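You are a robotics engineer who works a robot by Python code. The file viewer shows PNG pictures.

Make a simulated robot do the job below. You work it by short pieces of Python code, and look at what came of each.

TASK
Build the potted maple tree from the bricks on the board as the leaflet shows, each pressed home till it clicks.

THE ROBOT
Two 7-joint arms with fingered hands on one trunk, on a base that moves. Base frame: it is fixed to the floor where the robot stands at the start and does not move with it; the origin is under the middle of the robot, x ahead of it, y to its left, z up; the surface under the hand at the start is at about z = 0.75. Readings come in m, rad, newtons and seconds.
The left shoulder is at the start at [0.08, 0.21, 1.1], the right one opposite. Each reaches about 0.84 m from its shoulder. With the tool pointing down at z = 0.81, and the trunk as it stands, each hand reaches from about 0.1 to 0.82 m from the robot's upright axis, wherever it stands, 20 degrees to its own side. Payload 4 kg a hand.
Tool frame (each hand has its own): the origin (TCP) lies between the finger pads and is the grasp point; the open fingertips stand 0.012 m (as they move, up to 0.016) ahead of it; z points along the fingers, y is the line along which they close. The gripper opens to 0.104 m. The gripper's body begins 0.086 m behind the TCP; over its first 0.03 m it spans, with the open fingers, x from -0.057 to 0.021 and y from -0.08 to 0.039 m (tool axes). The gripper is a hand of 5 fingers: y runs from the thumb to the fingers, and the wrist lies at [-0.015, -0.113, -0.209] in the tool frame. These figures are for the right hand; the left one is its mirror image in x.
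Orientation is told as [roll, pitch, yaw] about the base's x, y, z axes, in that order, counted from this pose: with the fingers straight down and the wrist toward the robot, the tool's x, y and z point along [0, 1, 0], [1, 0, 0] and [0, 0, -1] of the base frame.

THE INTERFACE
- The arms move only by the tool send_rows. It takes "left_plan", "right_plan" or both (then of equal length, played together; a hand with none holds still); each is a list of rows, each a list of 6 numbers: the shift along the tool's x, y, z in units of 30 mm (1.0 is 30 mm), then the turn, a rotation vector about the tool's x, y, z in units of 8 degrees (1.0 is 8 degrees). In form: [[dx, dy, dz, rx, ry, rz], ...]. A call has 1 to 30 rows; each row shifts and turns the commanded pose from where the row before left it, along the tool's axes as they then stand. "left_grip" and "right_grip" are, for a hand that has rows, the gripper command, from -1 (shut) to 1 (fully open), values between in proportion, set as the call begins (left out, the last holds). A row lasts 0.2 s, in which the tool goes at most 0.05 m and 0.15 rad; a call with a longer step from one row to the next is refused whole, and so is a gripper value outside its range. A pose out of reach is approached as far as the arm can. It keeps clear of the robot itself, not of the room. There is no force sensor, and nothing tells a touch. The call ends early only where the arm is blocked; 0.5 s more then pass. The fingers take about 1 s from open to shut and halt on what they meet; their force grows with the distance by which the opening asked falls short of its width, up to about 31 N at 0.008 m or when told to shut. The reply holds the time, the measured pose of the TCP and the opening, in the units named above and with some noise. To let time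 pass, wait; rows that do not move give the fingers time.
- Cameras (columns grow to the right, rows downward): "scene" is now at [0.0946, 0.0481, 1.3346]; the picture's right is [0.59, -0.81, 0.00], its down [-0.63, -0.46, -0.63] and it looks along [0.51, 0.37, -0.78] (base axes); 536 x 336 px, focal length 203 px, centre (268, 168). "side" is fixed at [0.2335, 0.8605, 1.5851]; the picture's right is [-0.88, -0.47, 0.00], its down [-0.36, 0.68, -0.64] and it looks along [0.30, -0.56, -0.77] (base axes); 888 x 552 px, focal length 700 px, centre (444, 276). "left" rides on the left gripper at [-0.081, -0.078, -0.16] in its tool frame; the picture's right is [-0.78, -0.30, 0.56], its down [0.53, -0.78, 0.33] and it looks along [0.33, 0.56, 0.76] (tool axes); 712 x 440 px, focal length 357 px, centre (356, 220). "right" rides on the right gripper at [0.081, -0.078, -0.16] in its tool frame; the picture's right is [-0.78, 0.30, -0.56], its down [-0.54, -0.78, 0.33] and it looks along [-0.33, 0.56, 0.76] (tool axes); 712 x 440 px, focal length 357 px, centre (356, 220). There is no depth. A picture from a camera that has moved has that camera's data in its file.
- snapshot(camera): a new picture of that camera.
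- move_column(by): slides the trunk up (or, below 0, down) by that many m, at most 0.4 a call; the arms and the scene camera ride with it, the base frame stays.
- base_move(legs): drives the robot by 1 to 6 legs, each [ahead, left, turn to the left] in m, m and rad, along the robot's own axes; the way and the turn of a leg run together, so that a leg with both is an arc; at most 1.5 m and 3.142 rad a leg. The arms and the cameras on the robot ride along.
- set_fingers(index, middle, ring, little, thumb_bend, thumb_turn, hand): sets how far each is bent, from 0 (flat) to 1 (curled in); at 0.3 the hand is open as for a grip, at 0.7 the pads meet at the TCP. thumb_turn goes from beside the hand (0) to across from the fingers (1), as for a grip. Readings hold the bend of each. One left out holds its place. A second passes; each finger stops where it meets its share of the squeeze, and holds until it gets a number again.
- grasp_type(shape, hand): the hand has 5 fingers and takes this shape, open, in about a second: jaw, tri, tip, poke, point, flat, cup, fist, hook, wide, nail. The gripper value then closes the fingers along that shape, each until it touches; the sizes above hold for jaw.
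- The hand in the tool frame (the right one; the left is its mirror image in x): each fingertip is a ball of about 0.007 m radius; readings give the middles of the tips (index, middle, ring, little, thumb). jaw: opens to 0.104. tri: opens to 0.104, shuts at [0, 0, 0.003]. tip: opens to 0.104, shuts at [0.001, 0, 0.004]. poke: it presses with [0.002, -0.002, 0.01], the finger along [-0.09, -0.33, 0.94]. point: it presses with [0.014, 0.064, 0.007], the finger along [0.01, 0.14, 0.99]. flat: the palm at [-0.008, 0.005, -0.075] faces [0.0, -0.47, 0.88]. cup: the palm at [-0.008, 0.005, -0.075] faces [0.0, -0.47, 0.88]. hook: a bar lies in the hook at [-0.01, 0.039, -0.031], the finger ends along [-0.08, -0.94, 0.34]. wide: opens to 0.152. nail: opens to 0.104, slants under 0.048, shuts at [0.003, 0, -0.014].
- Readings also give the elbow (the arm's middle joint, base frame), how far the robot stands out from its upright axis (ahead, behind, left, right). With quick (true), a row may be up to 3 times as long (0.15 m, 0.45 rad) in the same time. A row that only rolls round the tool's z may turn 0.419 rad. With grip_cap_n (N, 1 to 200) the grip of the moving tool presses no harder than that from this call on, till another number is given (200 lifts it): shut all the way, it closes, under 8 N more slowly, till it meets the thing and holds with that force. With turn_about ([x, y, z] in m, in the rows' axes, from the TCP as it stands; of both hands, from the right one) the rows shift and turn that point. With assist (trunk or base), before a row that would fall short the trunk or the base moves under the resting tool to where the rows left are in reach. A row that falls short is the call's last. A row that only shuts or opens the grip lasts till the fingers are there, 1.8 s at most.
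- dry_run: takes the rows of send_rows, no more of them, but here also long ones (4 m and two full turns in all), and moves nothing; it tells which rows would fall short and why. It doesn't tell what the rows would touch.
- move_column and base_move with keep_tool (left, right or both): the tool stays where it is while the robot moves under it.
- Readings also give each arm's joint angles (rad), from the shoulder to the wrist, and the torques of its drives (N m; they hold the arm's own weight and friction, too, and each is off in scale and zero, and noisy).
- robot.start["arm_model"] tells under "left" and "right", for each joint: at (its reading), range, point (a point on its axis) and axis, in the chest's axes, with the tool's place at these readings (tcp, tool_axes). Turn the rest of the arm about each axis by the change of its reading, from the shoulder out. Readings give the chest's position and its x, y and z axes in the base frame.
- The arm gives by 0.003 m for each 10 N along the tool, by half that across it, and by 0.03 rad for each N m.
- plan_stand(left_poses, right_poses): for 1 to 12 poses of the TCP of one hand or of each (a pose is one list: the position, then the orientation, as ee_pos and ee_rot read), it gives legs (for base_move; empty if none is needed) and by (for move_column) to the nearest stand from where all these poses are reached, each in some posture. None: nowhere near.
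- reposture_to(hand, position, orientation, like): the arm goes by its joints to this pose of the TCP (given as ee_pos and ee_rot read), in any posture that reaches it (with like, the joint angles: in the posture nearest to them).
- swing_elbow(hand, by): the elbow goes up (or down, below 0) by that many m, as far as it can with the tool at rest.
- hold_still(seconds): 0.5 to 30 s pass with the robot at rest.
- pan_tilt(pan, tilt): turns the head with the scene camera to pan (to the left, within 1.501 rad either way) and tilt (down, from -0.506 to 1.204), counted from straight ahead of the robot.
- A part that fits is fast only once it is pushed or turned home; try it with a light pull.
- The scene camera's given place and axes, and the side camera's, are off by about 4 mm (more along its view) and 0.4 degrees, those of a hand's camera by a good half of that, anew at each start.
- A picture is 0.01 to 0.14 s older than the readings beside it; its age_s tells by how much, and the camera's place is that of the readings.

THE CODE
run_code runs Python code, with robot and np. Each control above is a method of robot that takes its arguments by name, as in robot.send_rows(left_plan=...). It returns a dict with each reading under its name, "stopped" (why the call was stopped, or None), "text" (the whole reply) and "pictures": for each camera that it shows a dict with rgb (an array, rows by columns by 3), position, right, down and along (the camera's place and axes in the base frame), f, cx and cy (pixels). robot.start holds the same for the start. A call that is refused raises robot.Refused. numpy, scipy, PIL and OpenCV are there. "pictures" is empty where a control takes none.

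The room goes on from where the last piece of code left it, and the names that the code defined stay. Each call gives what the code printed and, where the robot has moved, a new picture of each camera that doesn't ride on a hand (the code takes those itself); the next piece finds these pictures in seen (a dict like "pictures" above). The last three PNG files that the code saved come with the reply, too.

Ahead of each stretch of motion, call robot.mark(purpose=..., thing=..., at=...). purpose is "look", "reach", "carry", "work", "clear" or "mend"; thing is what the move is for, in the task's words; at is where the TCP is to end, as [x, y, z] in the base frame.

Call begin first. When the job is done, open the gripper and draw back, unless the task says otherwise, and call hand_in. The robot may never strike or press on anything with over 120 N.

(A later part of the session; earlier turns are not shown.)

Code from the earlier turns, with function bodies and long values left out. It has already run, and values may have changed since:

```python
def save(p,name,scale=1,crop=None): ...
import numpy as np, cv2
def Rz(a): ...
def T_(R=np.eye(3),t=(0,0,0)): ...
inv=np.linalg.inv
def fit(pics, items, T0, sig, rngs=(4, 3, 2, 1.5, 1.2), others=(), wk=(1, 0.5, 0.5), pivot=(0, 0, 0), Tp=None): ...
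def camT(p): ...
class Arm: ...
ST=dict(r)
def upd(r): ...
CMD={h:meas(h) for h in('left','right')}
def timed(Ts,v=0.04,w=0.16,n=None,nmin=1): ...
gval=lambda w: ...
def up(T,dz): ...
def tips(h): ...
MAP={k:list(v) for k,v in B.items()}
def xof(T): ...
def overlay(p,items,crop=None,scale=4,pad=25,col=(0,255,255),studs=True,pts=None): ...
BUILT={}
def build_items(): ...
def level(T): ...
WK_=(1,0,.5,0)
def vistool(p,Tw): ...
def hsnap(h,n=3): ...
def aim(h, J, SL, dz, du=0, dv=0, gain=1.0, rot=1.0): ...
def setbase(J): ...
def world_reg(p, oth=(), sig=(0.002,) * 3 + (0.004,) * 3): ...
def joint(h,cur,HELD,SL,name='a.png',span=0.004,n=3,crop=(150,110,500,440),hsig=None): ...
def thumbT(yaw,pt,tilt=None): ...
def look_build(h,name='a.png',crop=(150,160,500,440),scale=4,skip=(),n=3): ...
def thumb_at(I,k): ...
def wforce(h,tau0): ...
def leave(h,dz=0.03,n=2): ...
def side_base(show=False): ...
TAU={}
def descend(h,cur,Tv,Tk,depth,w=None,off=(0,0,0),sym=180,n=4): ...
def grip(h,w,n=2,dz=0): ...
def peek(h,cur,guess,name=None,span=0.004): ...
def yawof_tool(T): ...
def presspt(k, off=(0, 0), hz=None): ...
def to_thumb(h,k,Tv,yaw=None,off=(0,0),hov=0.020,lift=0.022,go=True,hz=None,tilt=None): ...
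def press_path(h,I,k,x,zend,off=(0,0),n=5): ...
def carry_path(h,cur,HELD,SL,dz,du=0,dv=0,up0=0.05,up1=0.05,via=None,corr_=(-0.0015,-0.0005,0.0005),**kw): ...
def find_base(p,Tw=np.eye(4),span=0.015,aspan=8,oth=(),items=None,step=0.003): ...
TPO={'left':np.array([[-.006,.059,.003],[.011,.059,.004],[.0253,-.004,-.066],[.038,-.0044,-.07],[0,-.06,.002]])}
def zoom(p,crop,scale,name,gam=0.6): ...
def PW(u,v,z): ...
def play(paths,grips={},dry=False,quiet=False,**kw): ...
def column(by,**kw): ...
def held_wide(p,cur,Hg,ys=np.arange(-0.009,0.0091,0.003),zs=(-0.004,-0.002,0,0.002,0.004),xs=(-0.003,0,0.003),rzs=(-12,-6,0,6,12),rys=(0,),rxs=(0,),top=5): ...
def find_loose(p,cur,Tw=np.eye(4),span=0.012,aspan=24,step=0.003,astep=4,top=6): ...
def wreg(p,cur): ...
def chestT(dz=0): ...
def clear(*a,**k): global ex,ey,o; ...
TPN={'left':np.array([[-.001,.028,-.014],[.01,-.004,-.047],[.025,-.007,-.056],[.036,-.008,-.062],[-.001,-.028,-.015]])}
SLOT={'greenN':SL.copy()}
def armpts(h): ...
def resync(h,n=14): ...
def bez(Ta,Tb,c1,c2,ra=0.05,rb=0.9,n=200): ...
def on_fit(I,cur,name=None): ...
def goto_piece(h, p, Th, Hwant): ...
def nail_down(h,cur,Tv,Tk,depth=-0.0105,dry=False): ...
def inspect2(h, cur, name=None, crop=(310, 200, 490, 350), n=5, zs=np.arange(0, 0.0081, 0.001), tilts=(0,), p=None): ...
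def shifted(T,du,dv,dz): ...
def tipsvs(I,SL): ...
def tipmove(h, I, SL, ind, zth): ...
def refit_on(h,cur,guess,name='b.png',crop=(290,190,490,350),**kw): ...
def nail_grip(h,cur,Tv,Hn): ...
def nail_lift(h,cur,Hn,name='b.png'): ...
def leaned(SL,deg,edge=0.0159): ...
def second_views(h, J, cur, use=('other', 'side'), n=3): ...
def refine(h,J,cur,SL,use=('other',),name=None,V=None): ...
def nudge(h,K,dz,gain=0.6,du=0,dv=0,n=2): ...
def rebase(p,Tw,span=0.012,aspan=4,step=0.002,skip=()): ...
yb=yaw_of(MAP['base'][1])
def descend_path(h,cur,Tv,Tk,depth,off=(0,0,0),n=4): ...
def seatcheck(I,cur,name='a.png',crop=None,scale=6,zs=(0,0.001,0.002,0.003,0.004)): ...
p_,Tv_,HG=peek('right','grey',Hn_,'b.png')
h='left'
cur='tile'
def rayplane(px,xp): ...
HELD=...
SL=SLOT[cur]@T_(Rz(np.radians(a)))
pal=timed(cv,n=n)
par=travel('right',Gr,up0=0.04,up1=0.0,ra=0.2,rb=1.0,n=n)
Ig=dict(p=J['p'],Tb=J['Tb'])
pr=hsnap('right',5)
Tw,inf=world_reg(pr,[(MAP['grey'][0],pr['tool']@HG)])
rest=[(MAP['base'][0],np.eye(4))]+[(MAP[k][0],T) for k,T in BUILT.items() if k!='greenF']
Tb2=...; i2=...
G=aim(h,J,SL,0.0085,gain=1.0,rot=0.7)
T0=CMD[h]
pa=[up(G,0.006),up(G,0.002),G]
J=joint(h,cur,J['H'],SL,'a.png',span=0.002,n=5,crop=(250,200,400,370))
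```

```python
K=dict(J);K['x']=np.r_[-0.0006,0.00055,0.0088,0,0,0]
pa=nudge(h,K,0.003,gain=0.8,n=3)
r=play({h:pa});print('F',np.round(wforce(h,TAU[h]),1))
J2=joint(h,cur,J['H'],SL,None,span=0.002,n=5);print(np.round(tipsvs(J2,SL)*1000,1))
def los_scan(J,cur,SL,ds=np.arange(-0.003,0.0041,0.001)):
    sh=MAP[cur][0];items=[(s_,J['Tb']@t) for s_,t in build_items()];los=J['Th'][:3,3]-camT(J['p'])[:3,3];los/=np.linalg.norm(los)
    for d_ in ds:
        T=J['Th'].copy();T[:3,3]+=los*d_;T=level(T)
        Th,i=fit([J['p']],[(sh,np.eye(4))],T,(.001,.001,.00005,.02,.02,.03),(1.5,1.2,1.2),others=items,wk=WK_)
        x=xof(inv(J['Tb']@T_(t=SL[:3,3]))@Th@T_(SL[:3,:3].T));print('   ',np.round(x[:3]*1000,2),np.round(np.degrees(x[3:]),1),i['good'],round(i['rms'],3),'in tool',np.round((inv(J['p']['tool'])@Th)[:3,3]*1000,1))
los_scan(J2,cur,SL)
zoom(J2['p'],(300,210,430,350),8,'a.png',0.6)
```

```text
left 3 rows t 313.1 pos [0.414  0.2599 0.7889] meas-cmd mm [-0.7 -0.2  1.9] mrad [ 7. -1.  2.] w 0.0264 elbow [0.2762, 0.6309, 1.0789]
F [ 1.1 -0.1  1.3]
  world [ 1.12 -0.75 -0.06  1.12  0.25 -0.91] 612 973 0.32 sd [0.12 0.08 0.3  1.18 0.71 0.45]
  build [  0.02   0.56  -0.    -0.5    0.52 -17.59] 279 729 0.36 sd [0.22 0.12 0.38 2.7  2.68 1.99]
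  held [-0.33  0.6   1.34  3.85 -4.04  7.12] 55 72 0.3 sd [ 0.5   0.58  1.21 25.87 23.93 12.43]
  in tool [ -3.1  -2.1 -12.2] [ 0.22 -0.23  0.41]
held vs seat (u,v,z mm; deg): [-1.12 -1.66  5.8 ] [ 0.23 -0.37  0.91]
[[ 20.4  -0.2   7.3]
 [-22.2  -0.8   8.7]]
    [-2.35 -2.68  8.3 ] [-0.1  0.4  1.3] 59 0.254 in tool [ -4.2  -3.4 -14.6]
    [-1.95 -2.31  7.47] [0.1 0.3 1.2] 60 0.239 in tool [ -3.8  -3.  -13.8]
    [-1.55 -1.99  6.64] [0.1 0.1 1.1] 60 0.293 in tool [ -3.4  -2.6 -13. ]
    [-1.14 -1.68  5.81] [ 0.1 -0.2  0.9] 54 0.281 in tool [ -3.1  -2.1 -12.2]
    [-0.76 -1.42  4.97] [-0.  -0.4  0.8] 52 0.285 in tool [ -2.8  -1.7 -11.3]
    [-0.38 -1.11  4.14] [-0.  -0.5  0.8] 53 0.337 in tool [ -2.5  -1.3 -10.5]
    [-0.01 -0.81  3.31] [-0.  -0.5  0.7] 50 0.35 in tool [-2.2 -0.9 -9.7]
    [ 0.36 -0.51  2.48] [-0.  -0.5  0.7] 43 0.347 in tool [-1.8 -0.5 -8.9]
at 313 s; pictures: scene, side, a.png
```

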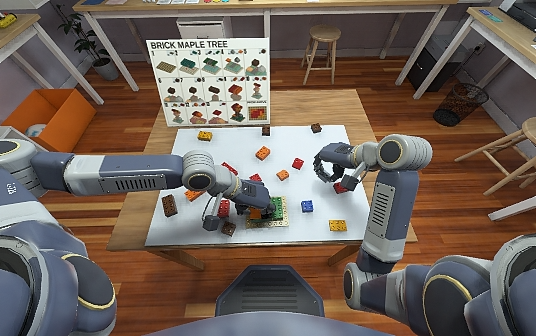

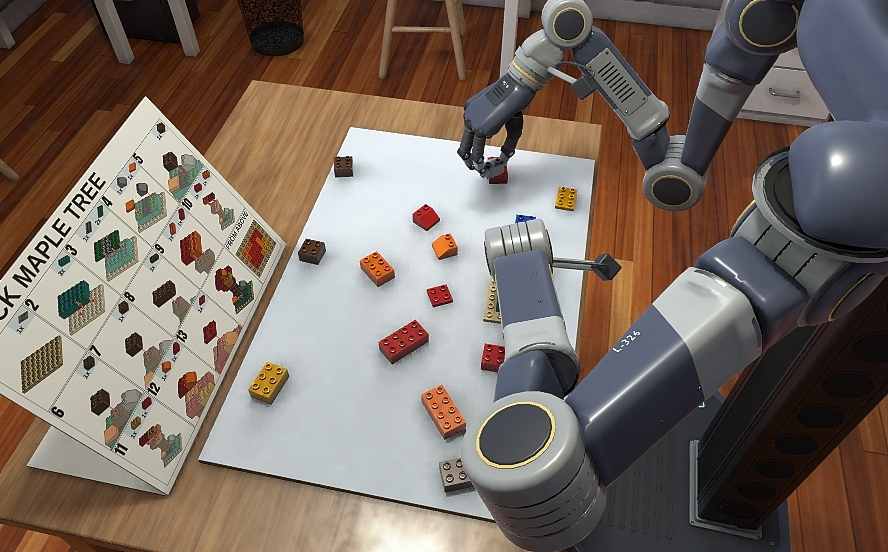

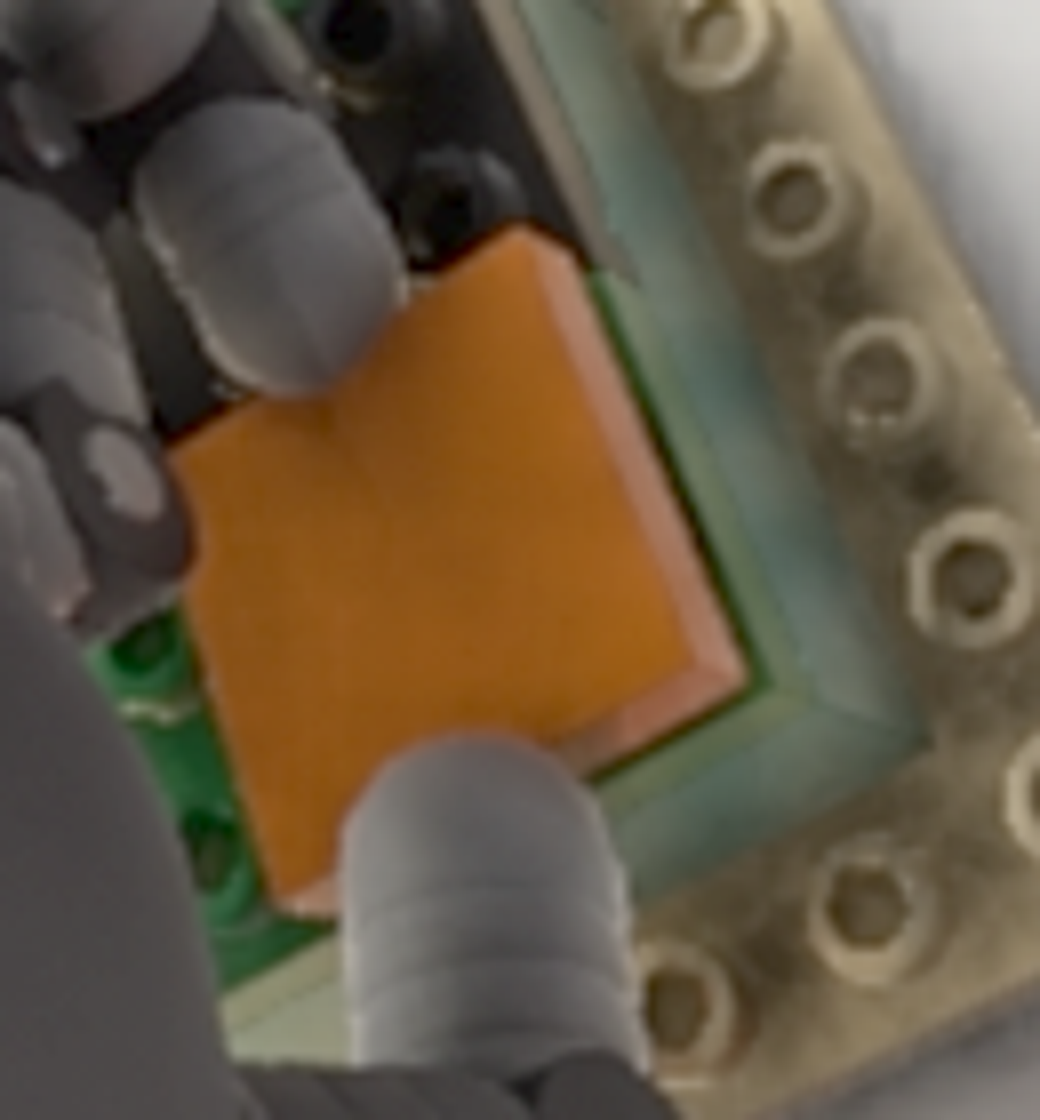

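```python
robot.mark(purpose='clear',thing='orange tile',at=CMD[h][:3,3].tolist())
r=play({h:[CMD[h]]*3},{h:gval(0.044)});print('F',np.round(wforce(h,TAU[h]),1))
p=hsnap(h,4);zoom(p,(280,190,450,370),6,'a.png',0.6)
Tw,inf=world_reg(p,[(MAP[cur][0],J2['Th'])]);BUILT[cur]=up(SL,0.0035);rebase(p,Tw,span=0.004,aspan=2,skip=(cur,'greenF'))
I=look_build(h,None,skip=(cur,'greenF'));BUILT[cur]=SL.copy();print(np.round(tipsvs(I,SL)*1000,1))
```

```text
left 3 rows t 315.0 pos [0.4142 0.2598 0.788 ] meas-cmd mm [-0.5 -0.3  1. ] mrad [ 3. -4.  1.] w 0.046 elbow [0.2762, 0.6309, 1.0789]
F [ 1.9 -0.   2.2]
  base moved [  0.    0.7  -0.   -0.   -0.  -15.8] 236 662
  world [ 0.6 -0.2 -0.8  0.2  0.8  1.3] 588 build [ 1.3  0.3 -0.4  0.4  1.  -1.2] 206 649
[[ 30.4  -0.    6.5]
 [-29.4   0.4  10.4]]
at 315 s; pictures: scene, side, a.png
```

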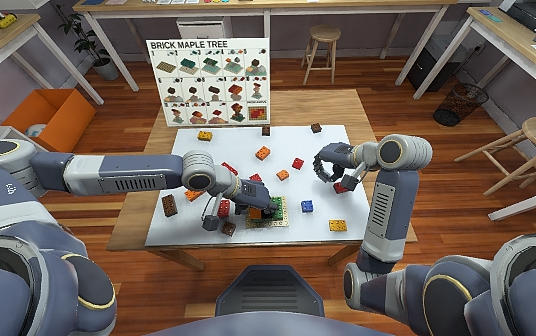

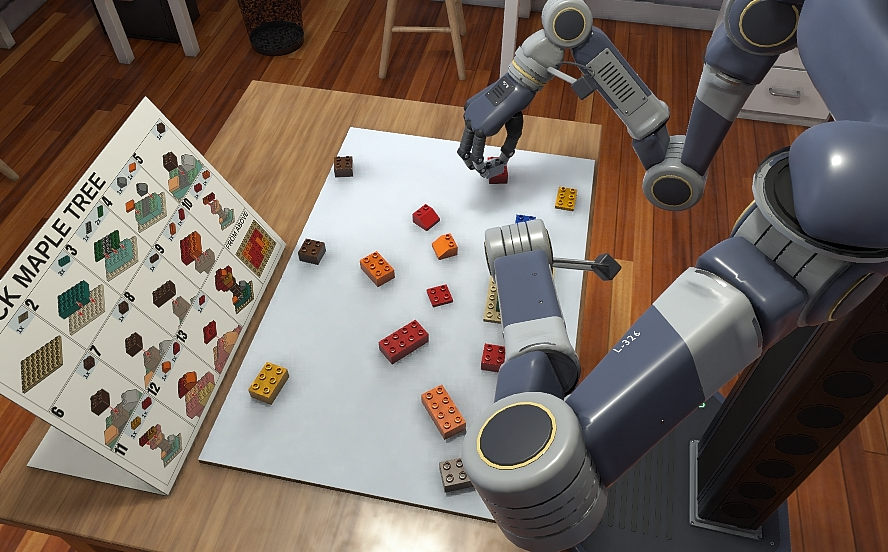

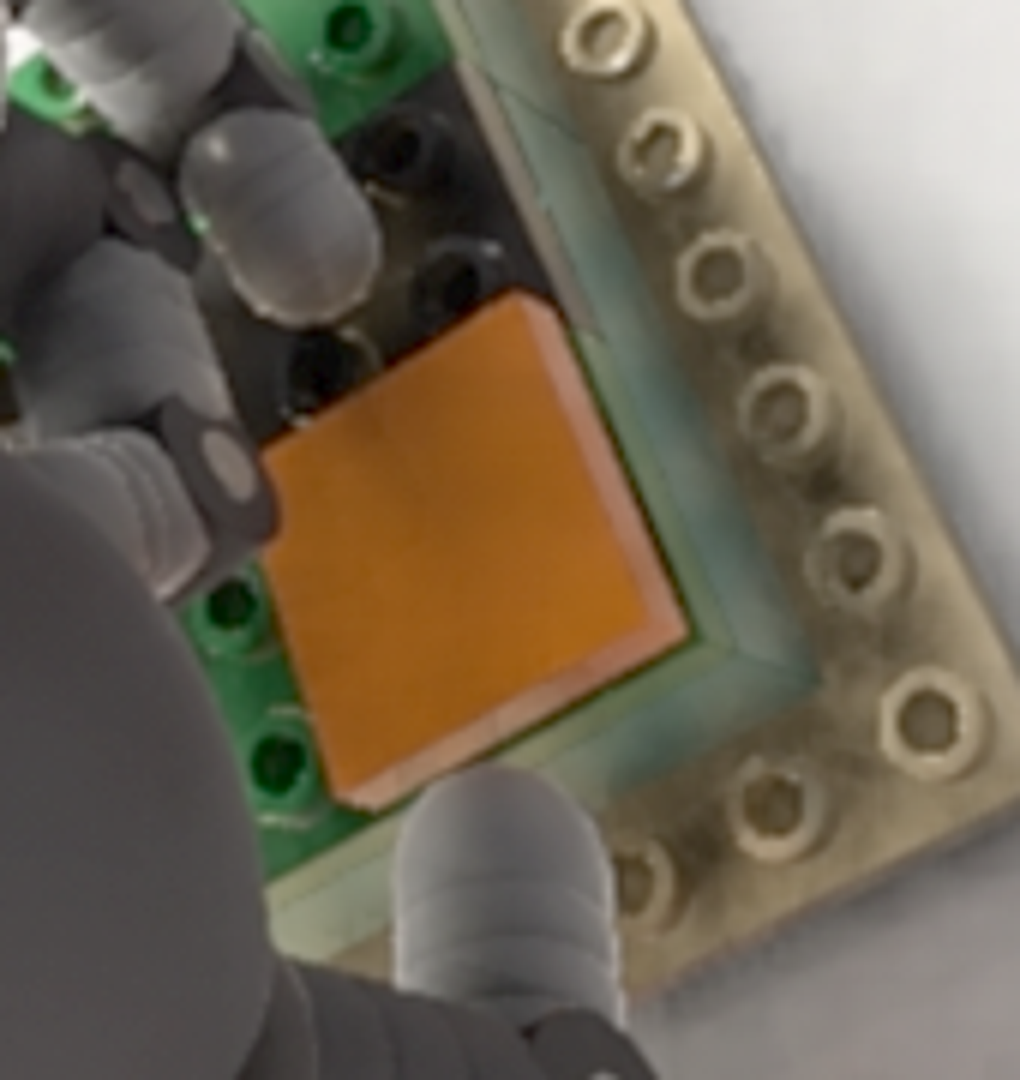

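```python
T0=CMD[h];Gl=thumbT(yb,presspt('greenF',(0.007,0.0))+[0,0,0.029]);Gl[:3,3]-=(I['Tv'][:3,3]-CMD[h][:3,3])*np.array([.5,.5,0])
T1=up(T0,0.022)
pal=[up(T0,0.005),up(T0,0.013),T1]+timed(bez(T1,Gl,T1[:3,3]+[0,0,0.03],Gl[:3,3]+[0,0.04,0.005],0.1,1.0),v=0.03,w=0.1)
print(len(pal),clear(h,pal[2:],tp=TPN[h]));play({h:pal},dry=True)
robot.mark(purpose='mend',thing='green plate (outer edge not home)',at=Gl[:3,3].tolist())
r=play({h:pal},grip_cap_n=200)
r=robot.grasp_type(shape='tri',hand='left');upd(r);print(np.round(tips(h)[4]*1000,1))
p=hsnap(h,4);save(p['rgb'],'l.png');pr=hsnap('right',4);save(pr['rgb'],'r.png')
```

```text
12 [(16.3, 'black', 0.0), (18.9, 'tile', 0.0), (20.1, 'greenN', 0.0), (22.7, 'tealC', 0.0)]
12 rows every row is in reach
left fingertips at the last pose, as now bent (base frame): [[0.474, 0.12, 0.863], [0.47, 0.164, 0.886], [0.483, 0.173, 0.893], [0.493, 0.18, 0.899], [0.456, 0.175, 0.848]]
left 12 rows t 317.9 pos [0.4662 0.1425 0.8424] meas-cmd mm [-1.2 -2.3  0.3] mrad [ 5. -4. -2.] w 0.0438 elbow [0.3226, 0.589, 1.0374]
[ -0.6 -58.7   1.6]
at 319 s; pictures: scene, side, l.png, r.png
```

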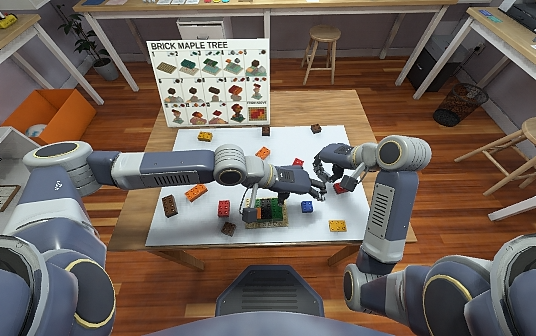

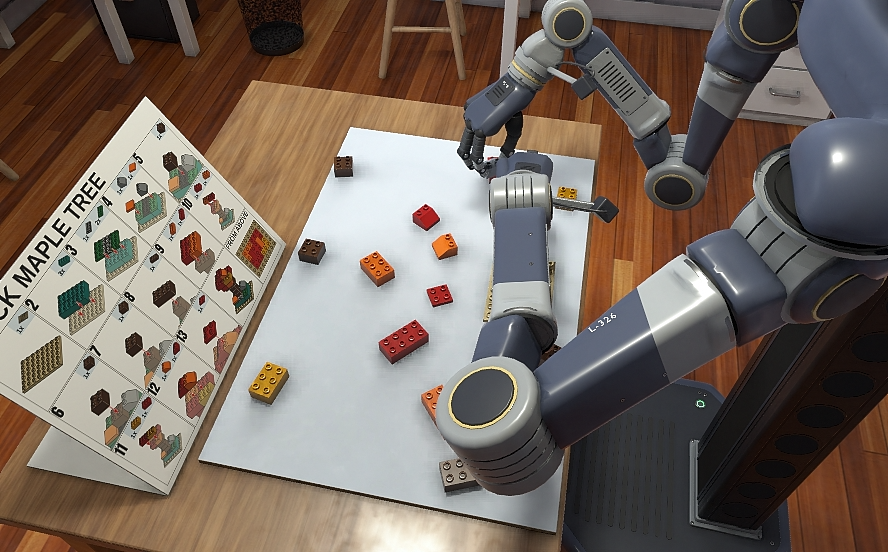

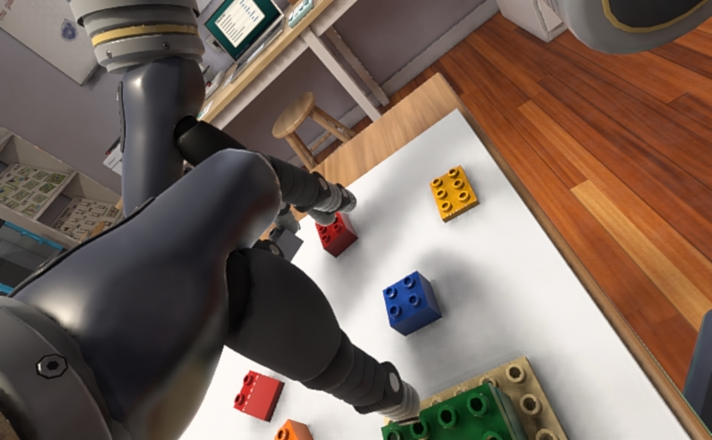

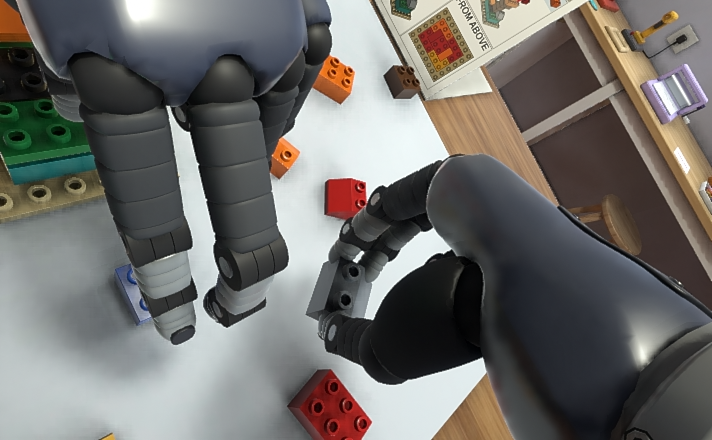

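```python
r=robot.hold_still(seconds=0.5);upd(r);print(np.round(tips(h)*1000,1))
p=hsnap(h,4);Tw,inf=world_reg(p);print(np.round(inf['x']*1000,1),inf['good'],inf['n'])
gF=leaned(SLOT['greenF'],-5.5,edge=-0.0159)
items=[(MAP['base'][0],np.eye(4))]+[(MAP[k][0],gF if k=='greenF' else T) for k,T in BUILT.items()]
best=None
for a in (-1,0,1):
  for du in (-0.002,0,0.002):
    for dv in (-0.002,0,0.002):
        Tb2,i2=fit([p],items,Tw@MAP['base'][1]@T_(Rz(np.radians(a)),(du,dv,0)),(.003,.003,.0004,.002,.002,.03),(2,1.5,1.2),wk=WK_)
        if best is None or i2['good']/i2['n']>best[0]:best=(i2['good']/i2['n'],Tb2,i2)
print(np.round(xof(inv(Tw@MAP['base'][1])@best[1])*1000,1),best[2]['good'],best[2]['n'])
I=dict(p=p,Tw=Tw,Tb=best[1],Tv=vistool(p,Tw));x=thumb_at(I,'greenF')
save(overlay(p,[(s,I['Tb']@t) for s,t in items],(340,300,600,440),5),'a.png')
```

```text
[[ -8.8  57.3   2.8]
 [  9.4  59.6   3.8]
 [ 23.6  -7.1 -54.9]
 [ 36.6  -8.5 -61.6]
 [  0.1 -59.7   1.9]]
[-0.6  0.3 -1.3  0.5  0.1  0.8] 554 781
[-0.8 -0.4  0.2 -0.6  0.1  9. ] 183 294
  thumb vs seat [10.  -0.3 35.4]
at 319 s; pictures: scene, side, a.png
```

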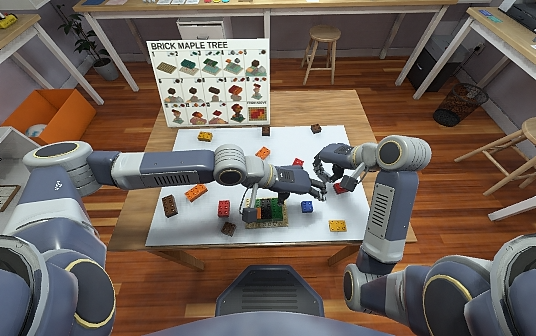

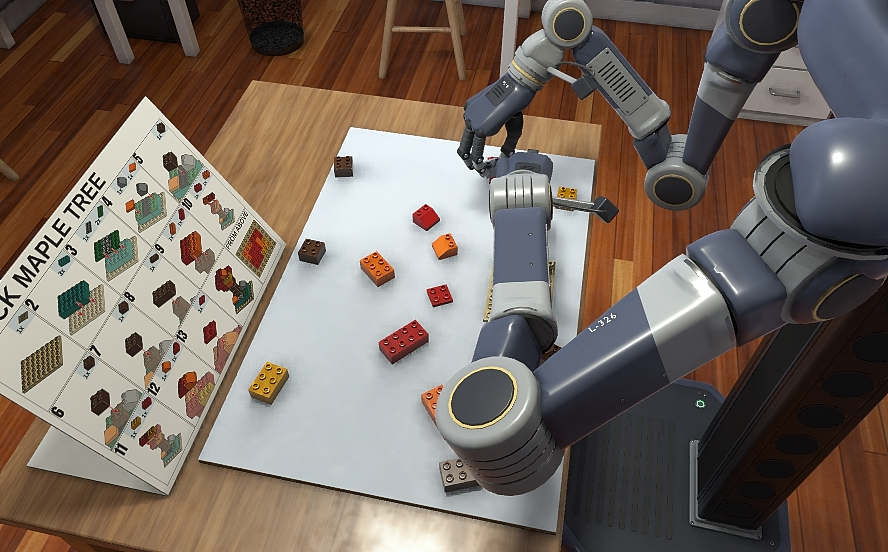

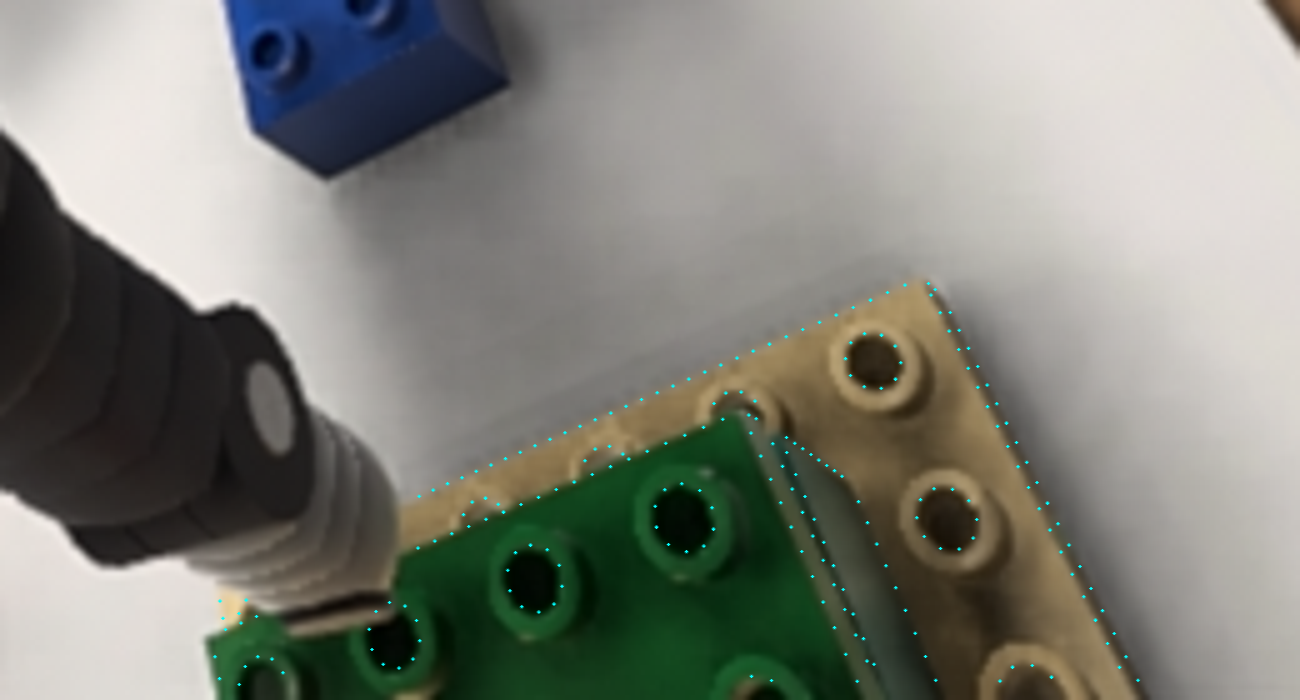

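```python
setbase(I)
pal=press_path('left',I,'greenF',x,0.002,off=(0.0075,-0.0005));tauL=ST['left_joint torques']
robot.mark(purpose='work',thing='green plate',at=pal[-1][:3,3].tolist())
r=play({'left':pal});print('F',np.round(wforce('left',tauL),1),np.round(tips('left')[4]*1000,1))
I2=look_build('left',None,n=4);x2=thumb_at(I2,'greenF');seatcheck(I2,'greenF','a.png',crop=(340,280,600,440),scale=5)
pr=hsnap('right',4);zoom(pr,(0,50,200,230),5,'b.png',0.7)
```

```text
left 5 rows t 320.9 pos [0.468  0.1466 0.8183] meas-cmd mm [ 1.5 -0.5  9.6] mrad [17. -0.  3.] w 0.1024 elbow [0.3175, 0.5868, 1.0271]
F [-2.4 -2.5 15.1] [ -1.6 -58.8   1.7]
  world [ 0.   0.3 -1.2  1.5 -1.2 -0.3] 438 build [-0.2 -0.1  0.6 -1.3  0.4 -0.2] 182 320
  thumb vs seat [ 7.1 -1.  10.5]
  seat check (good, z): [(77, np.float64(0.25)), (77, np.float64(0.38)), (81, np.float64(0.59)), (65, np.float64(1.67)), (14, np.float64(4.29))] of 142
at 321 s; pictures: scene, side, a.png, b.png
```

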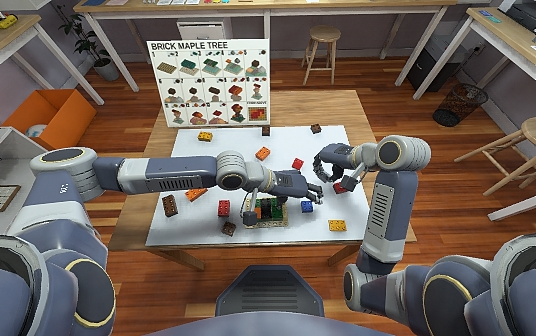

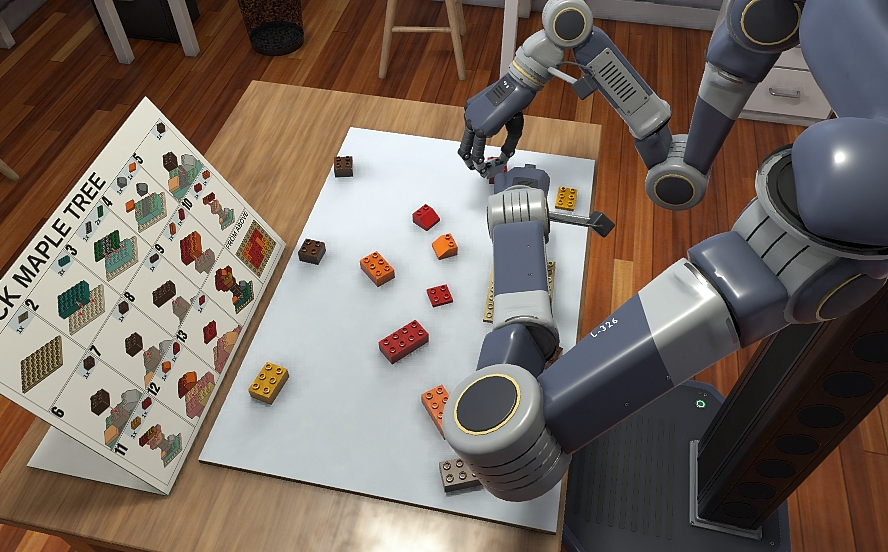

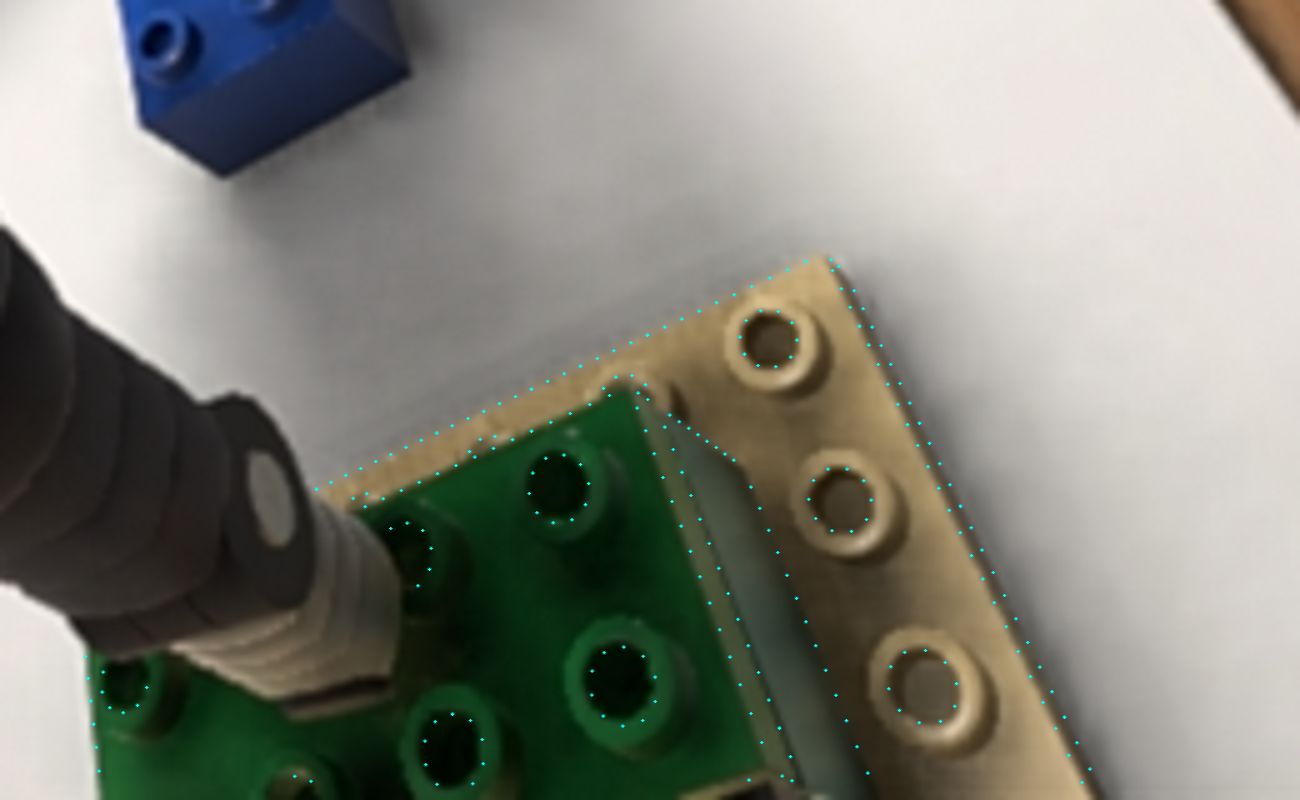

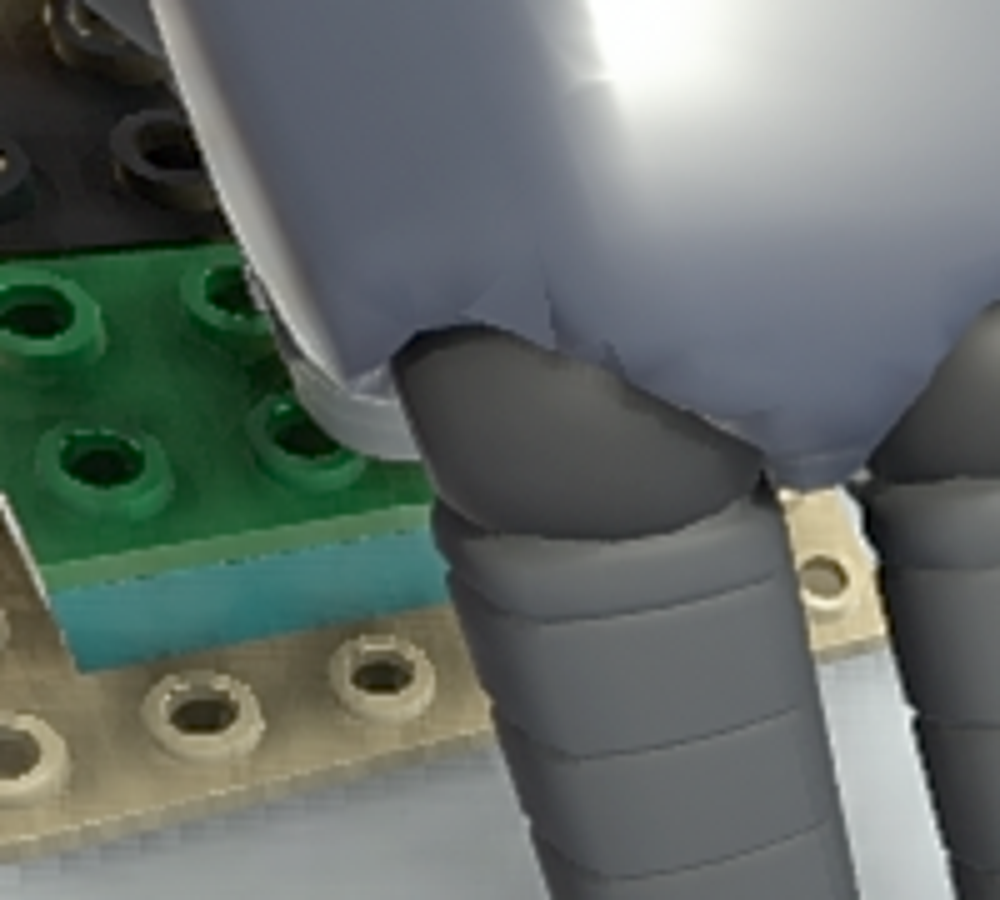

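```python
T0=CMD[h]
pal=[shifted(T0,0,0,0.009),shifted(T0,-0.001,0,0.018),shifted(T0,-0.005,0.0003,0.020),shifted(T0,-0.0068,0.0005,0.017)]+[shifted(T0,-0.0068,0.0005,z) for z in (0.011,0.006,0.002,-0.0015,-0.0045)]
robot.mark(purpose='work',thing='green plate',at=pal[-1][:3,3].tolist())
r=play({'left':pal});print('F',np.round(wforce('left',tauL),1),np.round(tips('left')[4]*1000,1))
I2=look_build('left',None,n=4);x2=thumb_at(I2,'greenF');seatcheck(I2,'greenF','a.png',crop=(340,280,600,440),scale=5)
pr=hsnap('right',4);zoom(pr,(0,50,200,230),5,'b.png',0.7)
```

```text
left 9 rows t 323.2 pos [0.4657 0.1526 0.8186] meas-cmd mm [ 0.9 -1.1 14.4] mrad [38.  1.  6.] w 0.1033 elbow [0.3164, 0.5881, 1.0323]
F [-4.7 -3.3 28.5] [ -0.2 -60.8   1.1]
  world [-1.  -0.2 -1.6  0.7 -0.1  0.1] 445 build [-0.3 -0.2  0.5 -1.2 -0.1  2.4] 249 397
  thumb vs seat [-1.4  0.5 12.6]
  seat check (good, z): [(92, np.float64(0.13)), (94, np.float64(0.24)), (94, np.float64(0.36)), (24, np.float64(2.94)), (25, np.float64(5.2))] of 177
at 323 s; pictures: scene, side, a.png, b.png
```

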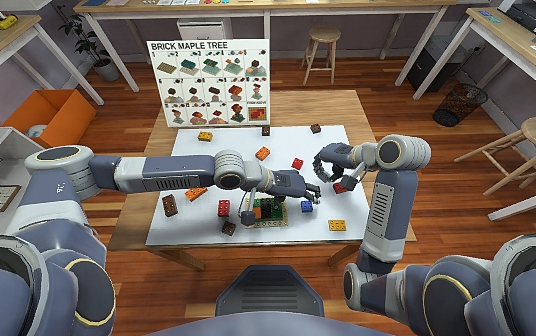

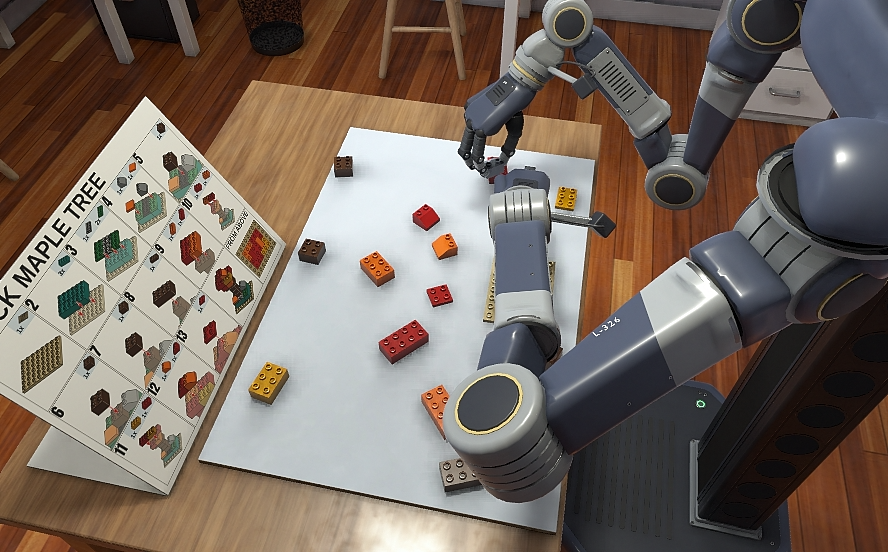

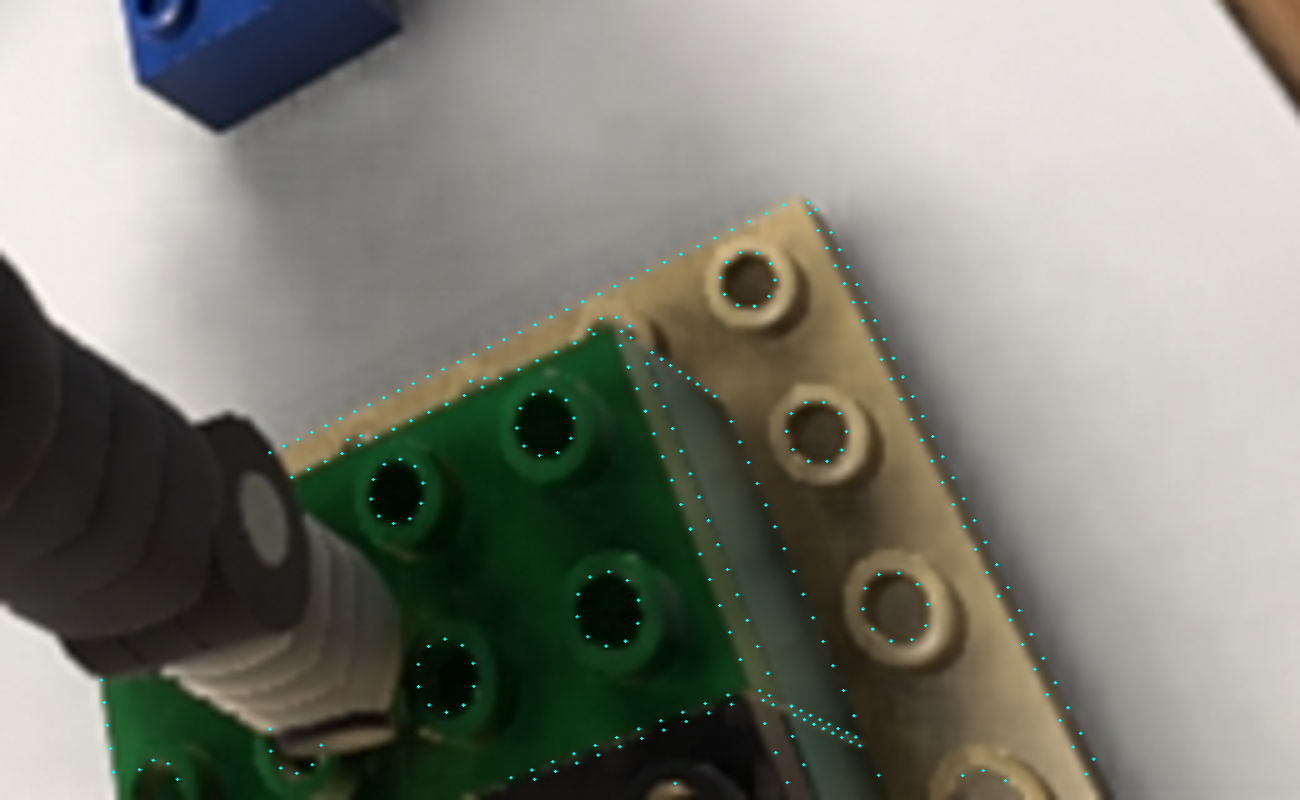

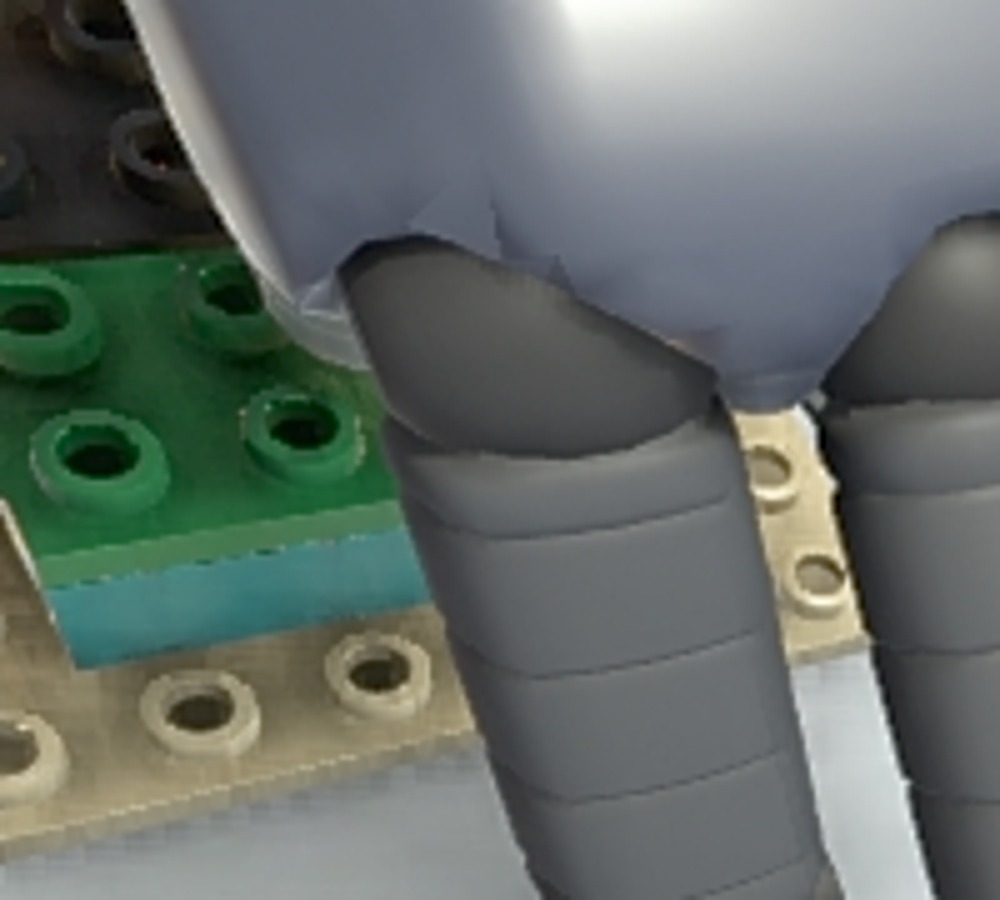

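```python
setbase(I2);cur='tile';T0=CMD[h]
Gl=thumbT(yb,presspt(cur,(0.0005,0.0))+[0,0,0.021]);Gl[:3,3]-=(I['Tv'][:3,3]-(T0[:3,3]*0+ (up(shifted(T0,0.0068+0.0025,0,0),0.0045+0.0334))[:3,3]))*np.array([.5,.5,0])*0
T1=up(T0,0.034)
pal=[up(T0,0.011),up(T0,0.022),T1]+timed(bez(T1,Gl,T1[:3,3]+[0,0,0.012],Gl[:3,3]+[0,-0.01,0.012]),v=0.025)
print(len(pal),clear(h,pal[2:],tp=TPO[h]));play({h:pal},dry=True)
robot.mark(purpose='reach',thing='orange tile',at=Gl[:3,3].tolist())
r=play({h:pal})
I=look_build(h,None,skip=(cur,),n=4);x=thumb_at(I,cur);seatcheck(I,cur,'a.png',crop=(330,240,620,440),scale=4);seatcheck(I,'greenF',None);seatcheck(I,'black',None)
pr=hsnap('right',4);zoom(pr,(0,20,200,230),5,'b.png',0.7)
```

```text
8 [(12.8, 'greenF', 0.0), (13.7, 'tile', 5.0), (15.1, 'greenN', 5.0), (16.9, 'black', 0.0)]
8 rows every row is in reach
left fingertips at the last pose, as now bent (base frame): [[0.438, 0.151, 0.855], [0.456, 0.156, 0.854], [0.444, 0.236, 0.892], [0.455, 0.243, 0.898], [0.41, 0.263, 0.822]]
left 8 rows t 325.3 pos [0.4291 0.2084 0.8444] meas-cmd mm [-0.1  0.8  3.9] mrad [ 1. -5. -2.] w 0.0968 elbow [0.2498, 0.6351, 1.0561]
  world [-0.5  0.4 -1.5  1.8 -0.2 -1. ] 306 build [-0.3 -0.1  0.4 -0.1 -0.5  2.8] 376 748
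  thumb vs seat [ 0.4 -0.9 30.3]
  seat check (good, z): [(15, np.float64(-0.23)), (15, np.float64(0.15)), (15, np.float64(2.79)), (33, np.float64(3.74)), (34, np.float64(4.22))] of 41
  seat check (good, z): [(148, np.float64(0.09)), (148, np.float64(0.16)), (147, np.float64(0.24)), (44, np.float64(2.28)), (38, np.float64(5.12))] of 234
  seat check (good, z): [(63, np.float64(0.84)), (63, np.float64(1.12)), (59, np.float64(1.32)), (62, np.float64(1.57)), (6, np.float64(3.67))] of 151
at 333 s; pictures: scene, side, a.png, b.png
```

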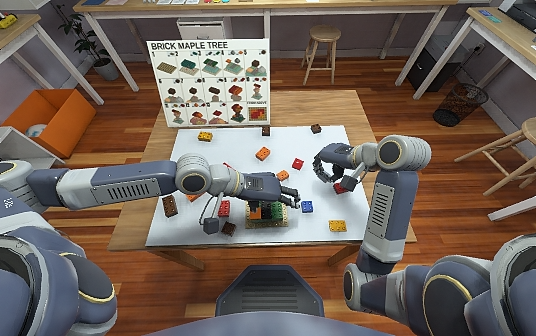

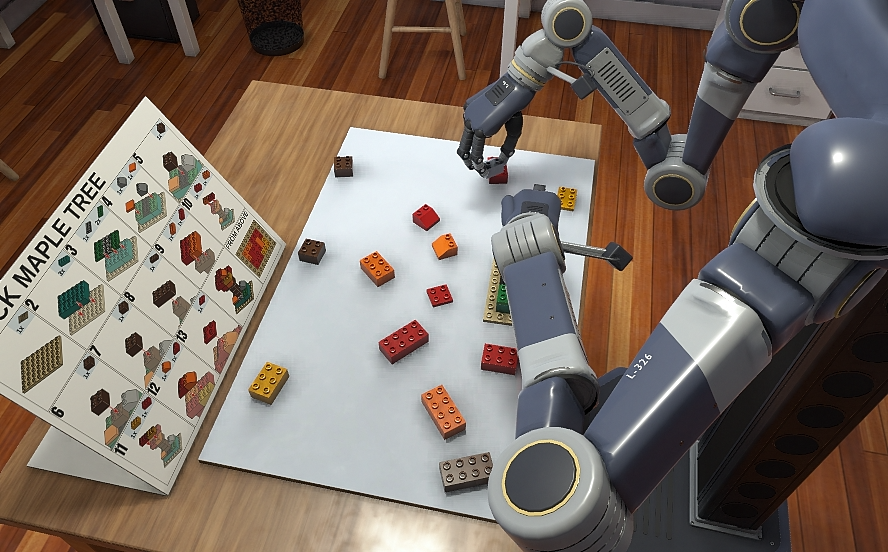

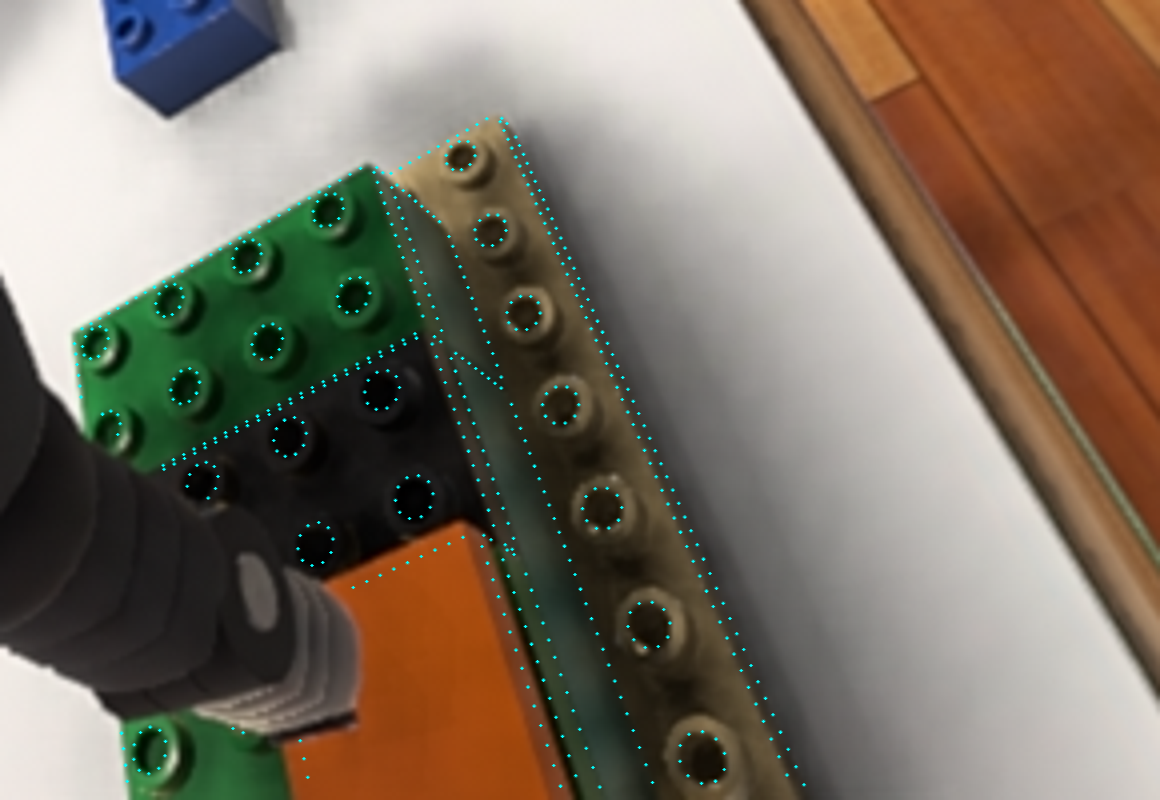

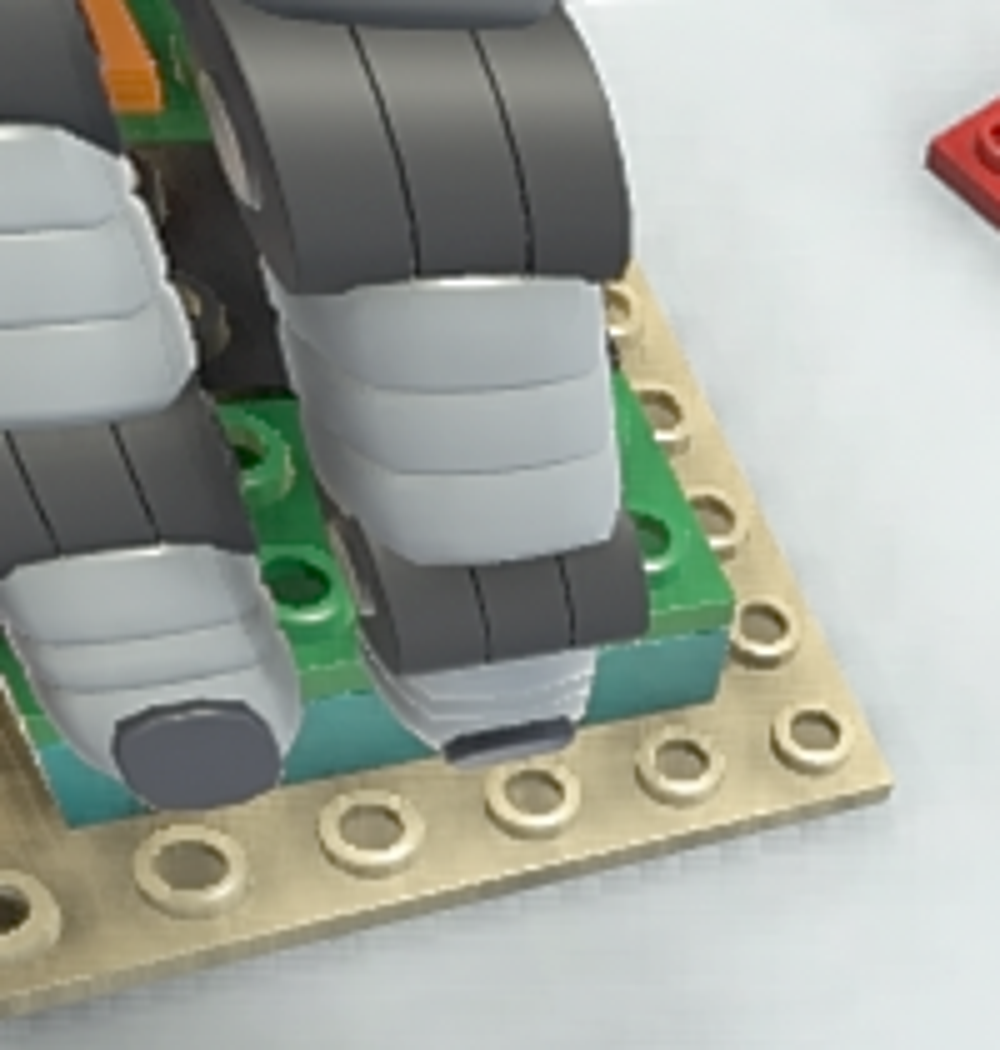

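```python
d=I['p']['tool'][:3,3]-CMD[h][:3,3];print('pic tool - cmd',np.round(d*1000,1))
setbase(I);xx=x.copy();xx[2]-=d[2]
pal=press_path(h,I,cur,xx,0.0,off=(0.001,0.0003));tauL=ST['left_joint torques']
robot.mark(purpose='work',thing='orange tile',at=pal[-1][:3,3].tolist())
r=play({h:pal});print('F',np.round(wforce('left',tauL),1),np.round(tips('left')[4]*1000,1))
I2=look_build(h,None,skip=(cur,),n=4);x2=thumb_at(I2,cur);seatcheck(I2,cur,'a.png',crop=(330,240,620,440),scale=4);seatcheck(I2,'black',None)
pr=hsnap('right',4);zoom(pr,(0,0,200,210),5,'b.png',0.7)
```

```text
pic tool - cmd [-0.8 -0.6  0.9]
left 5 rows t 334.9 pos [0.4314 0.2052 0.8207] meas-cmd mm [ 0.9 -2.2  9.6] mrad [24.  9.  5.] w 0.099 elbow [0.2556, 0.6304, 1.0445]
F [-3.3 -3.4 20.8] [ -1. -59.   2.]
  world [-0.1  1.  -0.9  2.6 -1.5 -0.3] 331 build [-0.  -0.   0.4  0.  -0.6 -0.9] 351 707
  thumb vs seat [ 3.2 -0.1  7.8]
  seat check (good, z): [(39, np.float64(0.26)), (42, np.float64(0.5)), (43, np.float64(0.7)), (1, np.float64(3.15)), (8, np.float64(4.61))] of 44
  seat check (good, z): [(50, np.float64(0.5)), (55, np.float64(1.03)), (55, np.float64(1.34)), (55, np.float64(1.66)), (11, np.float64(4.01))] of 135
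at 335 s; pictures: scene, side, a.png, b.png
```

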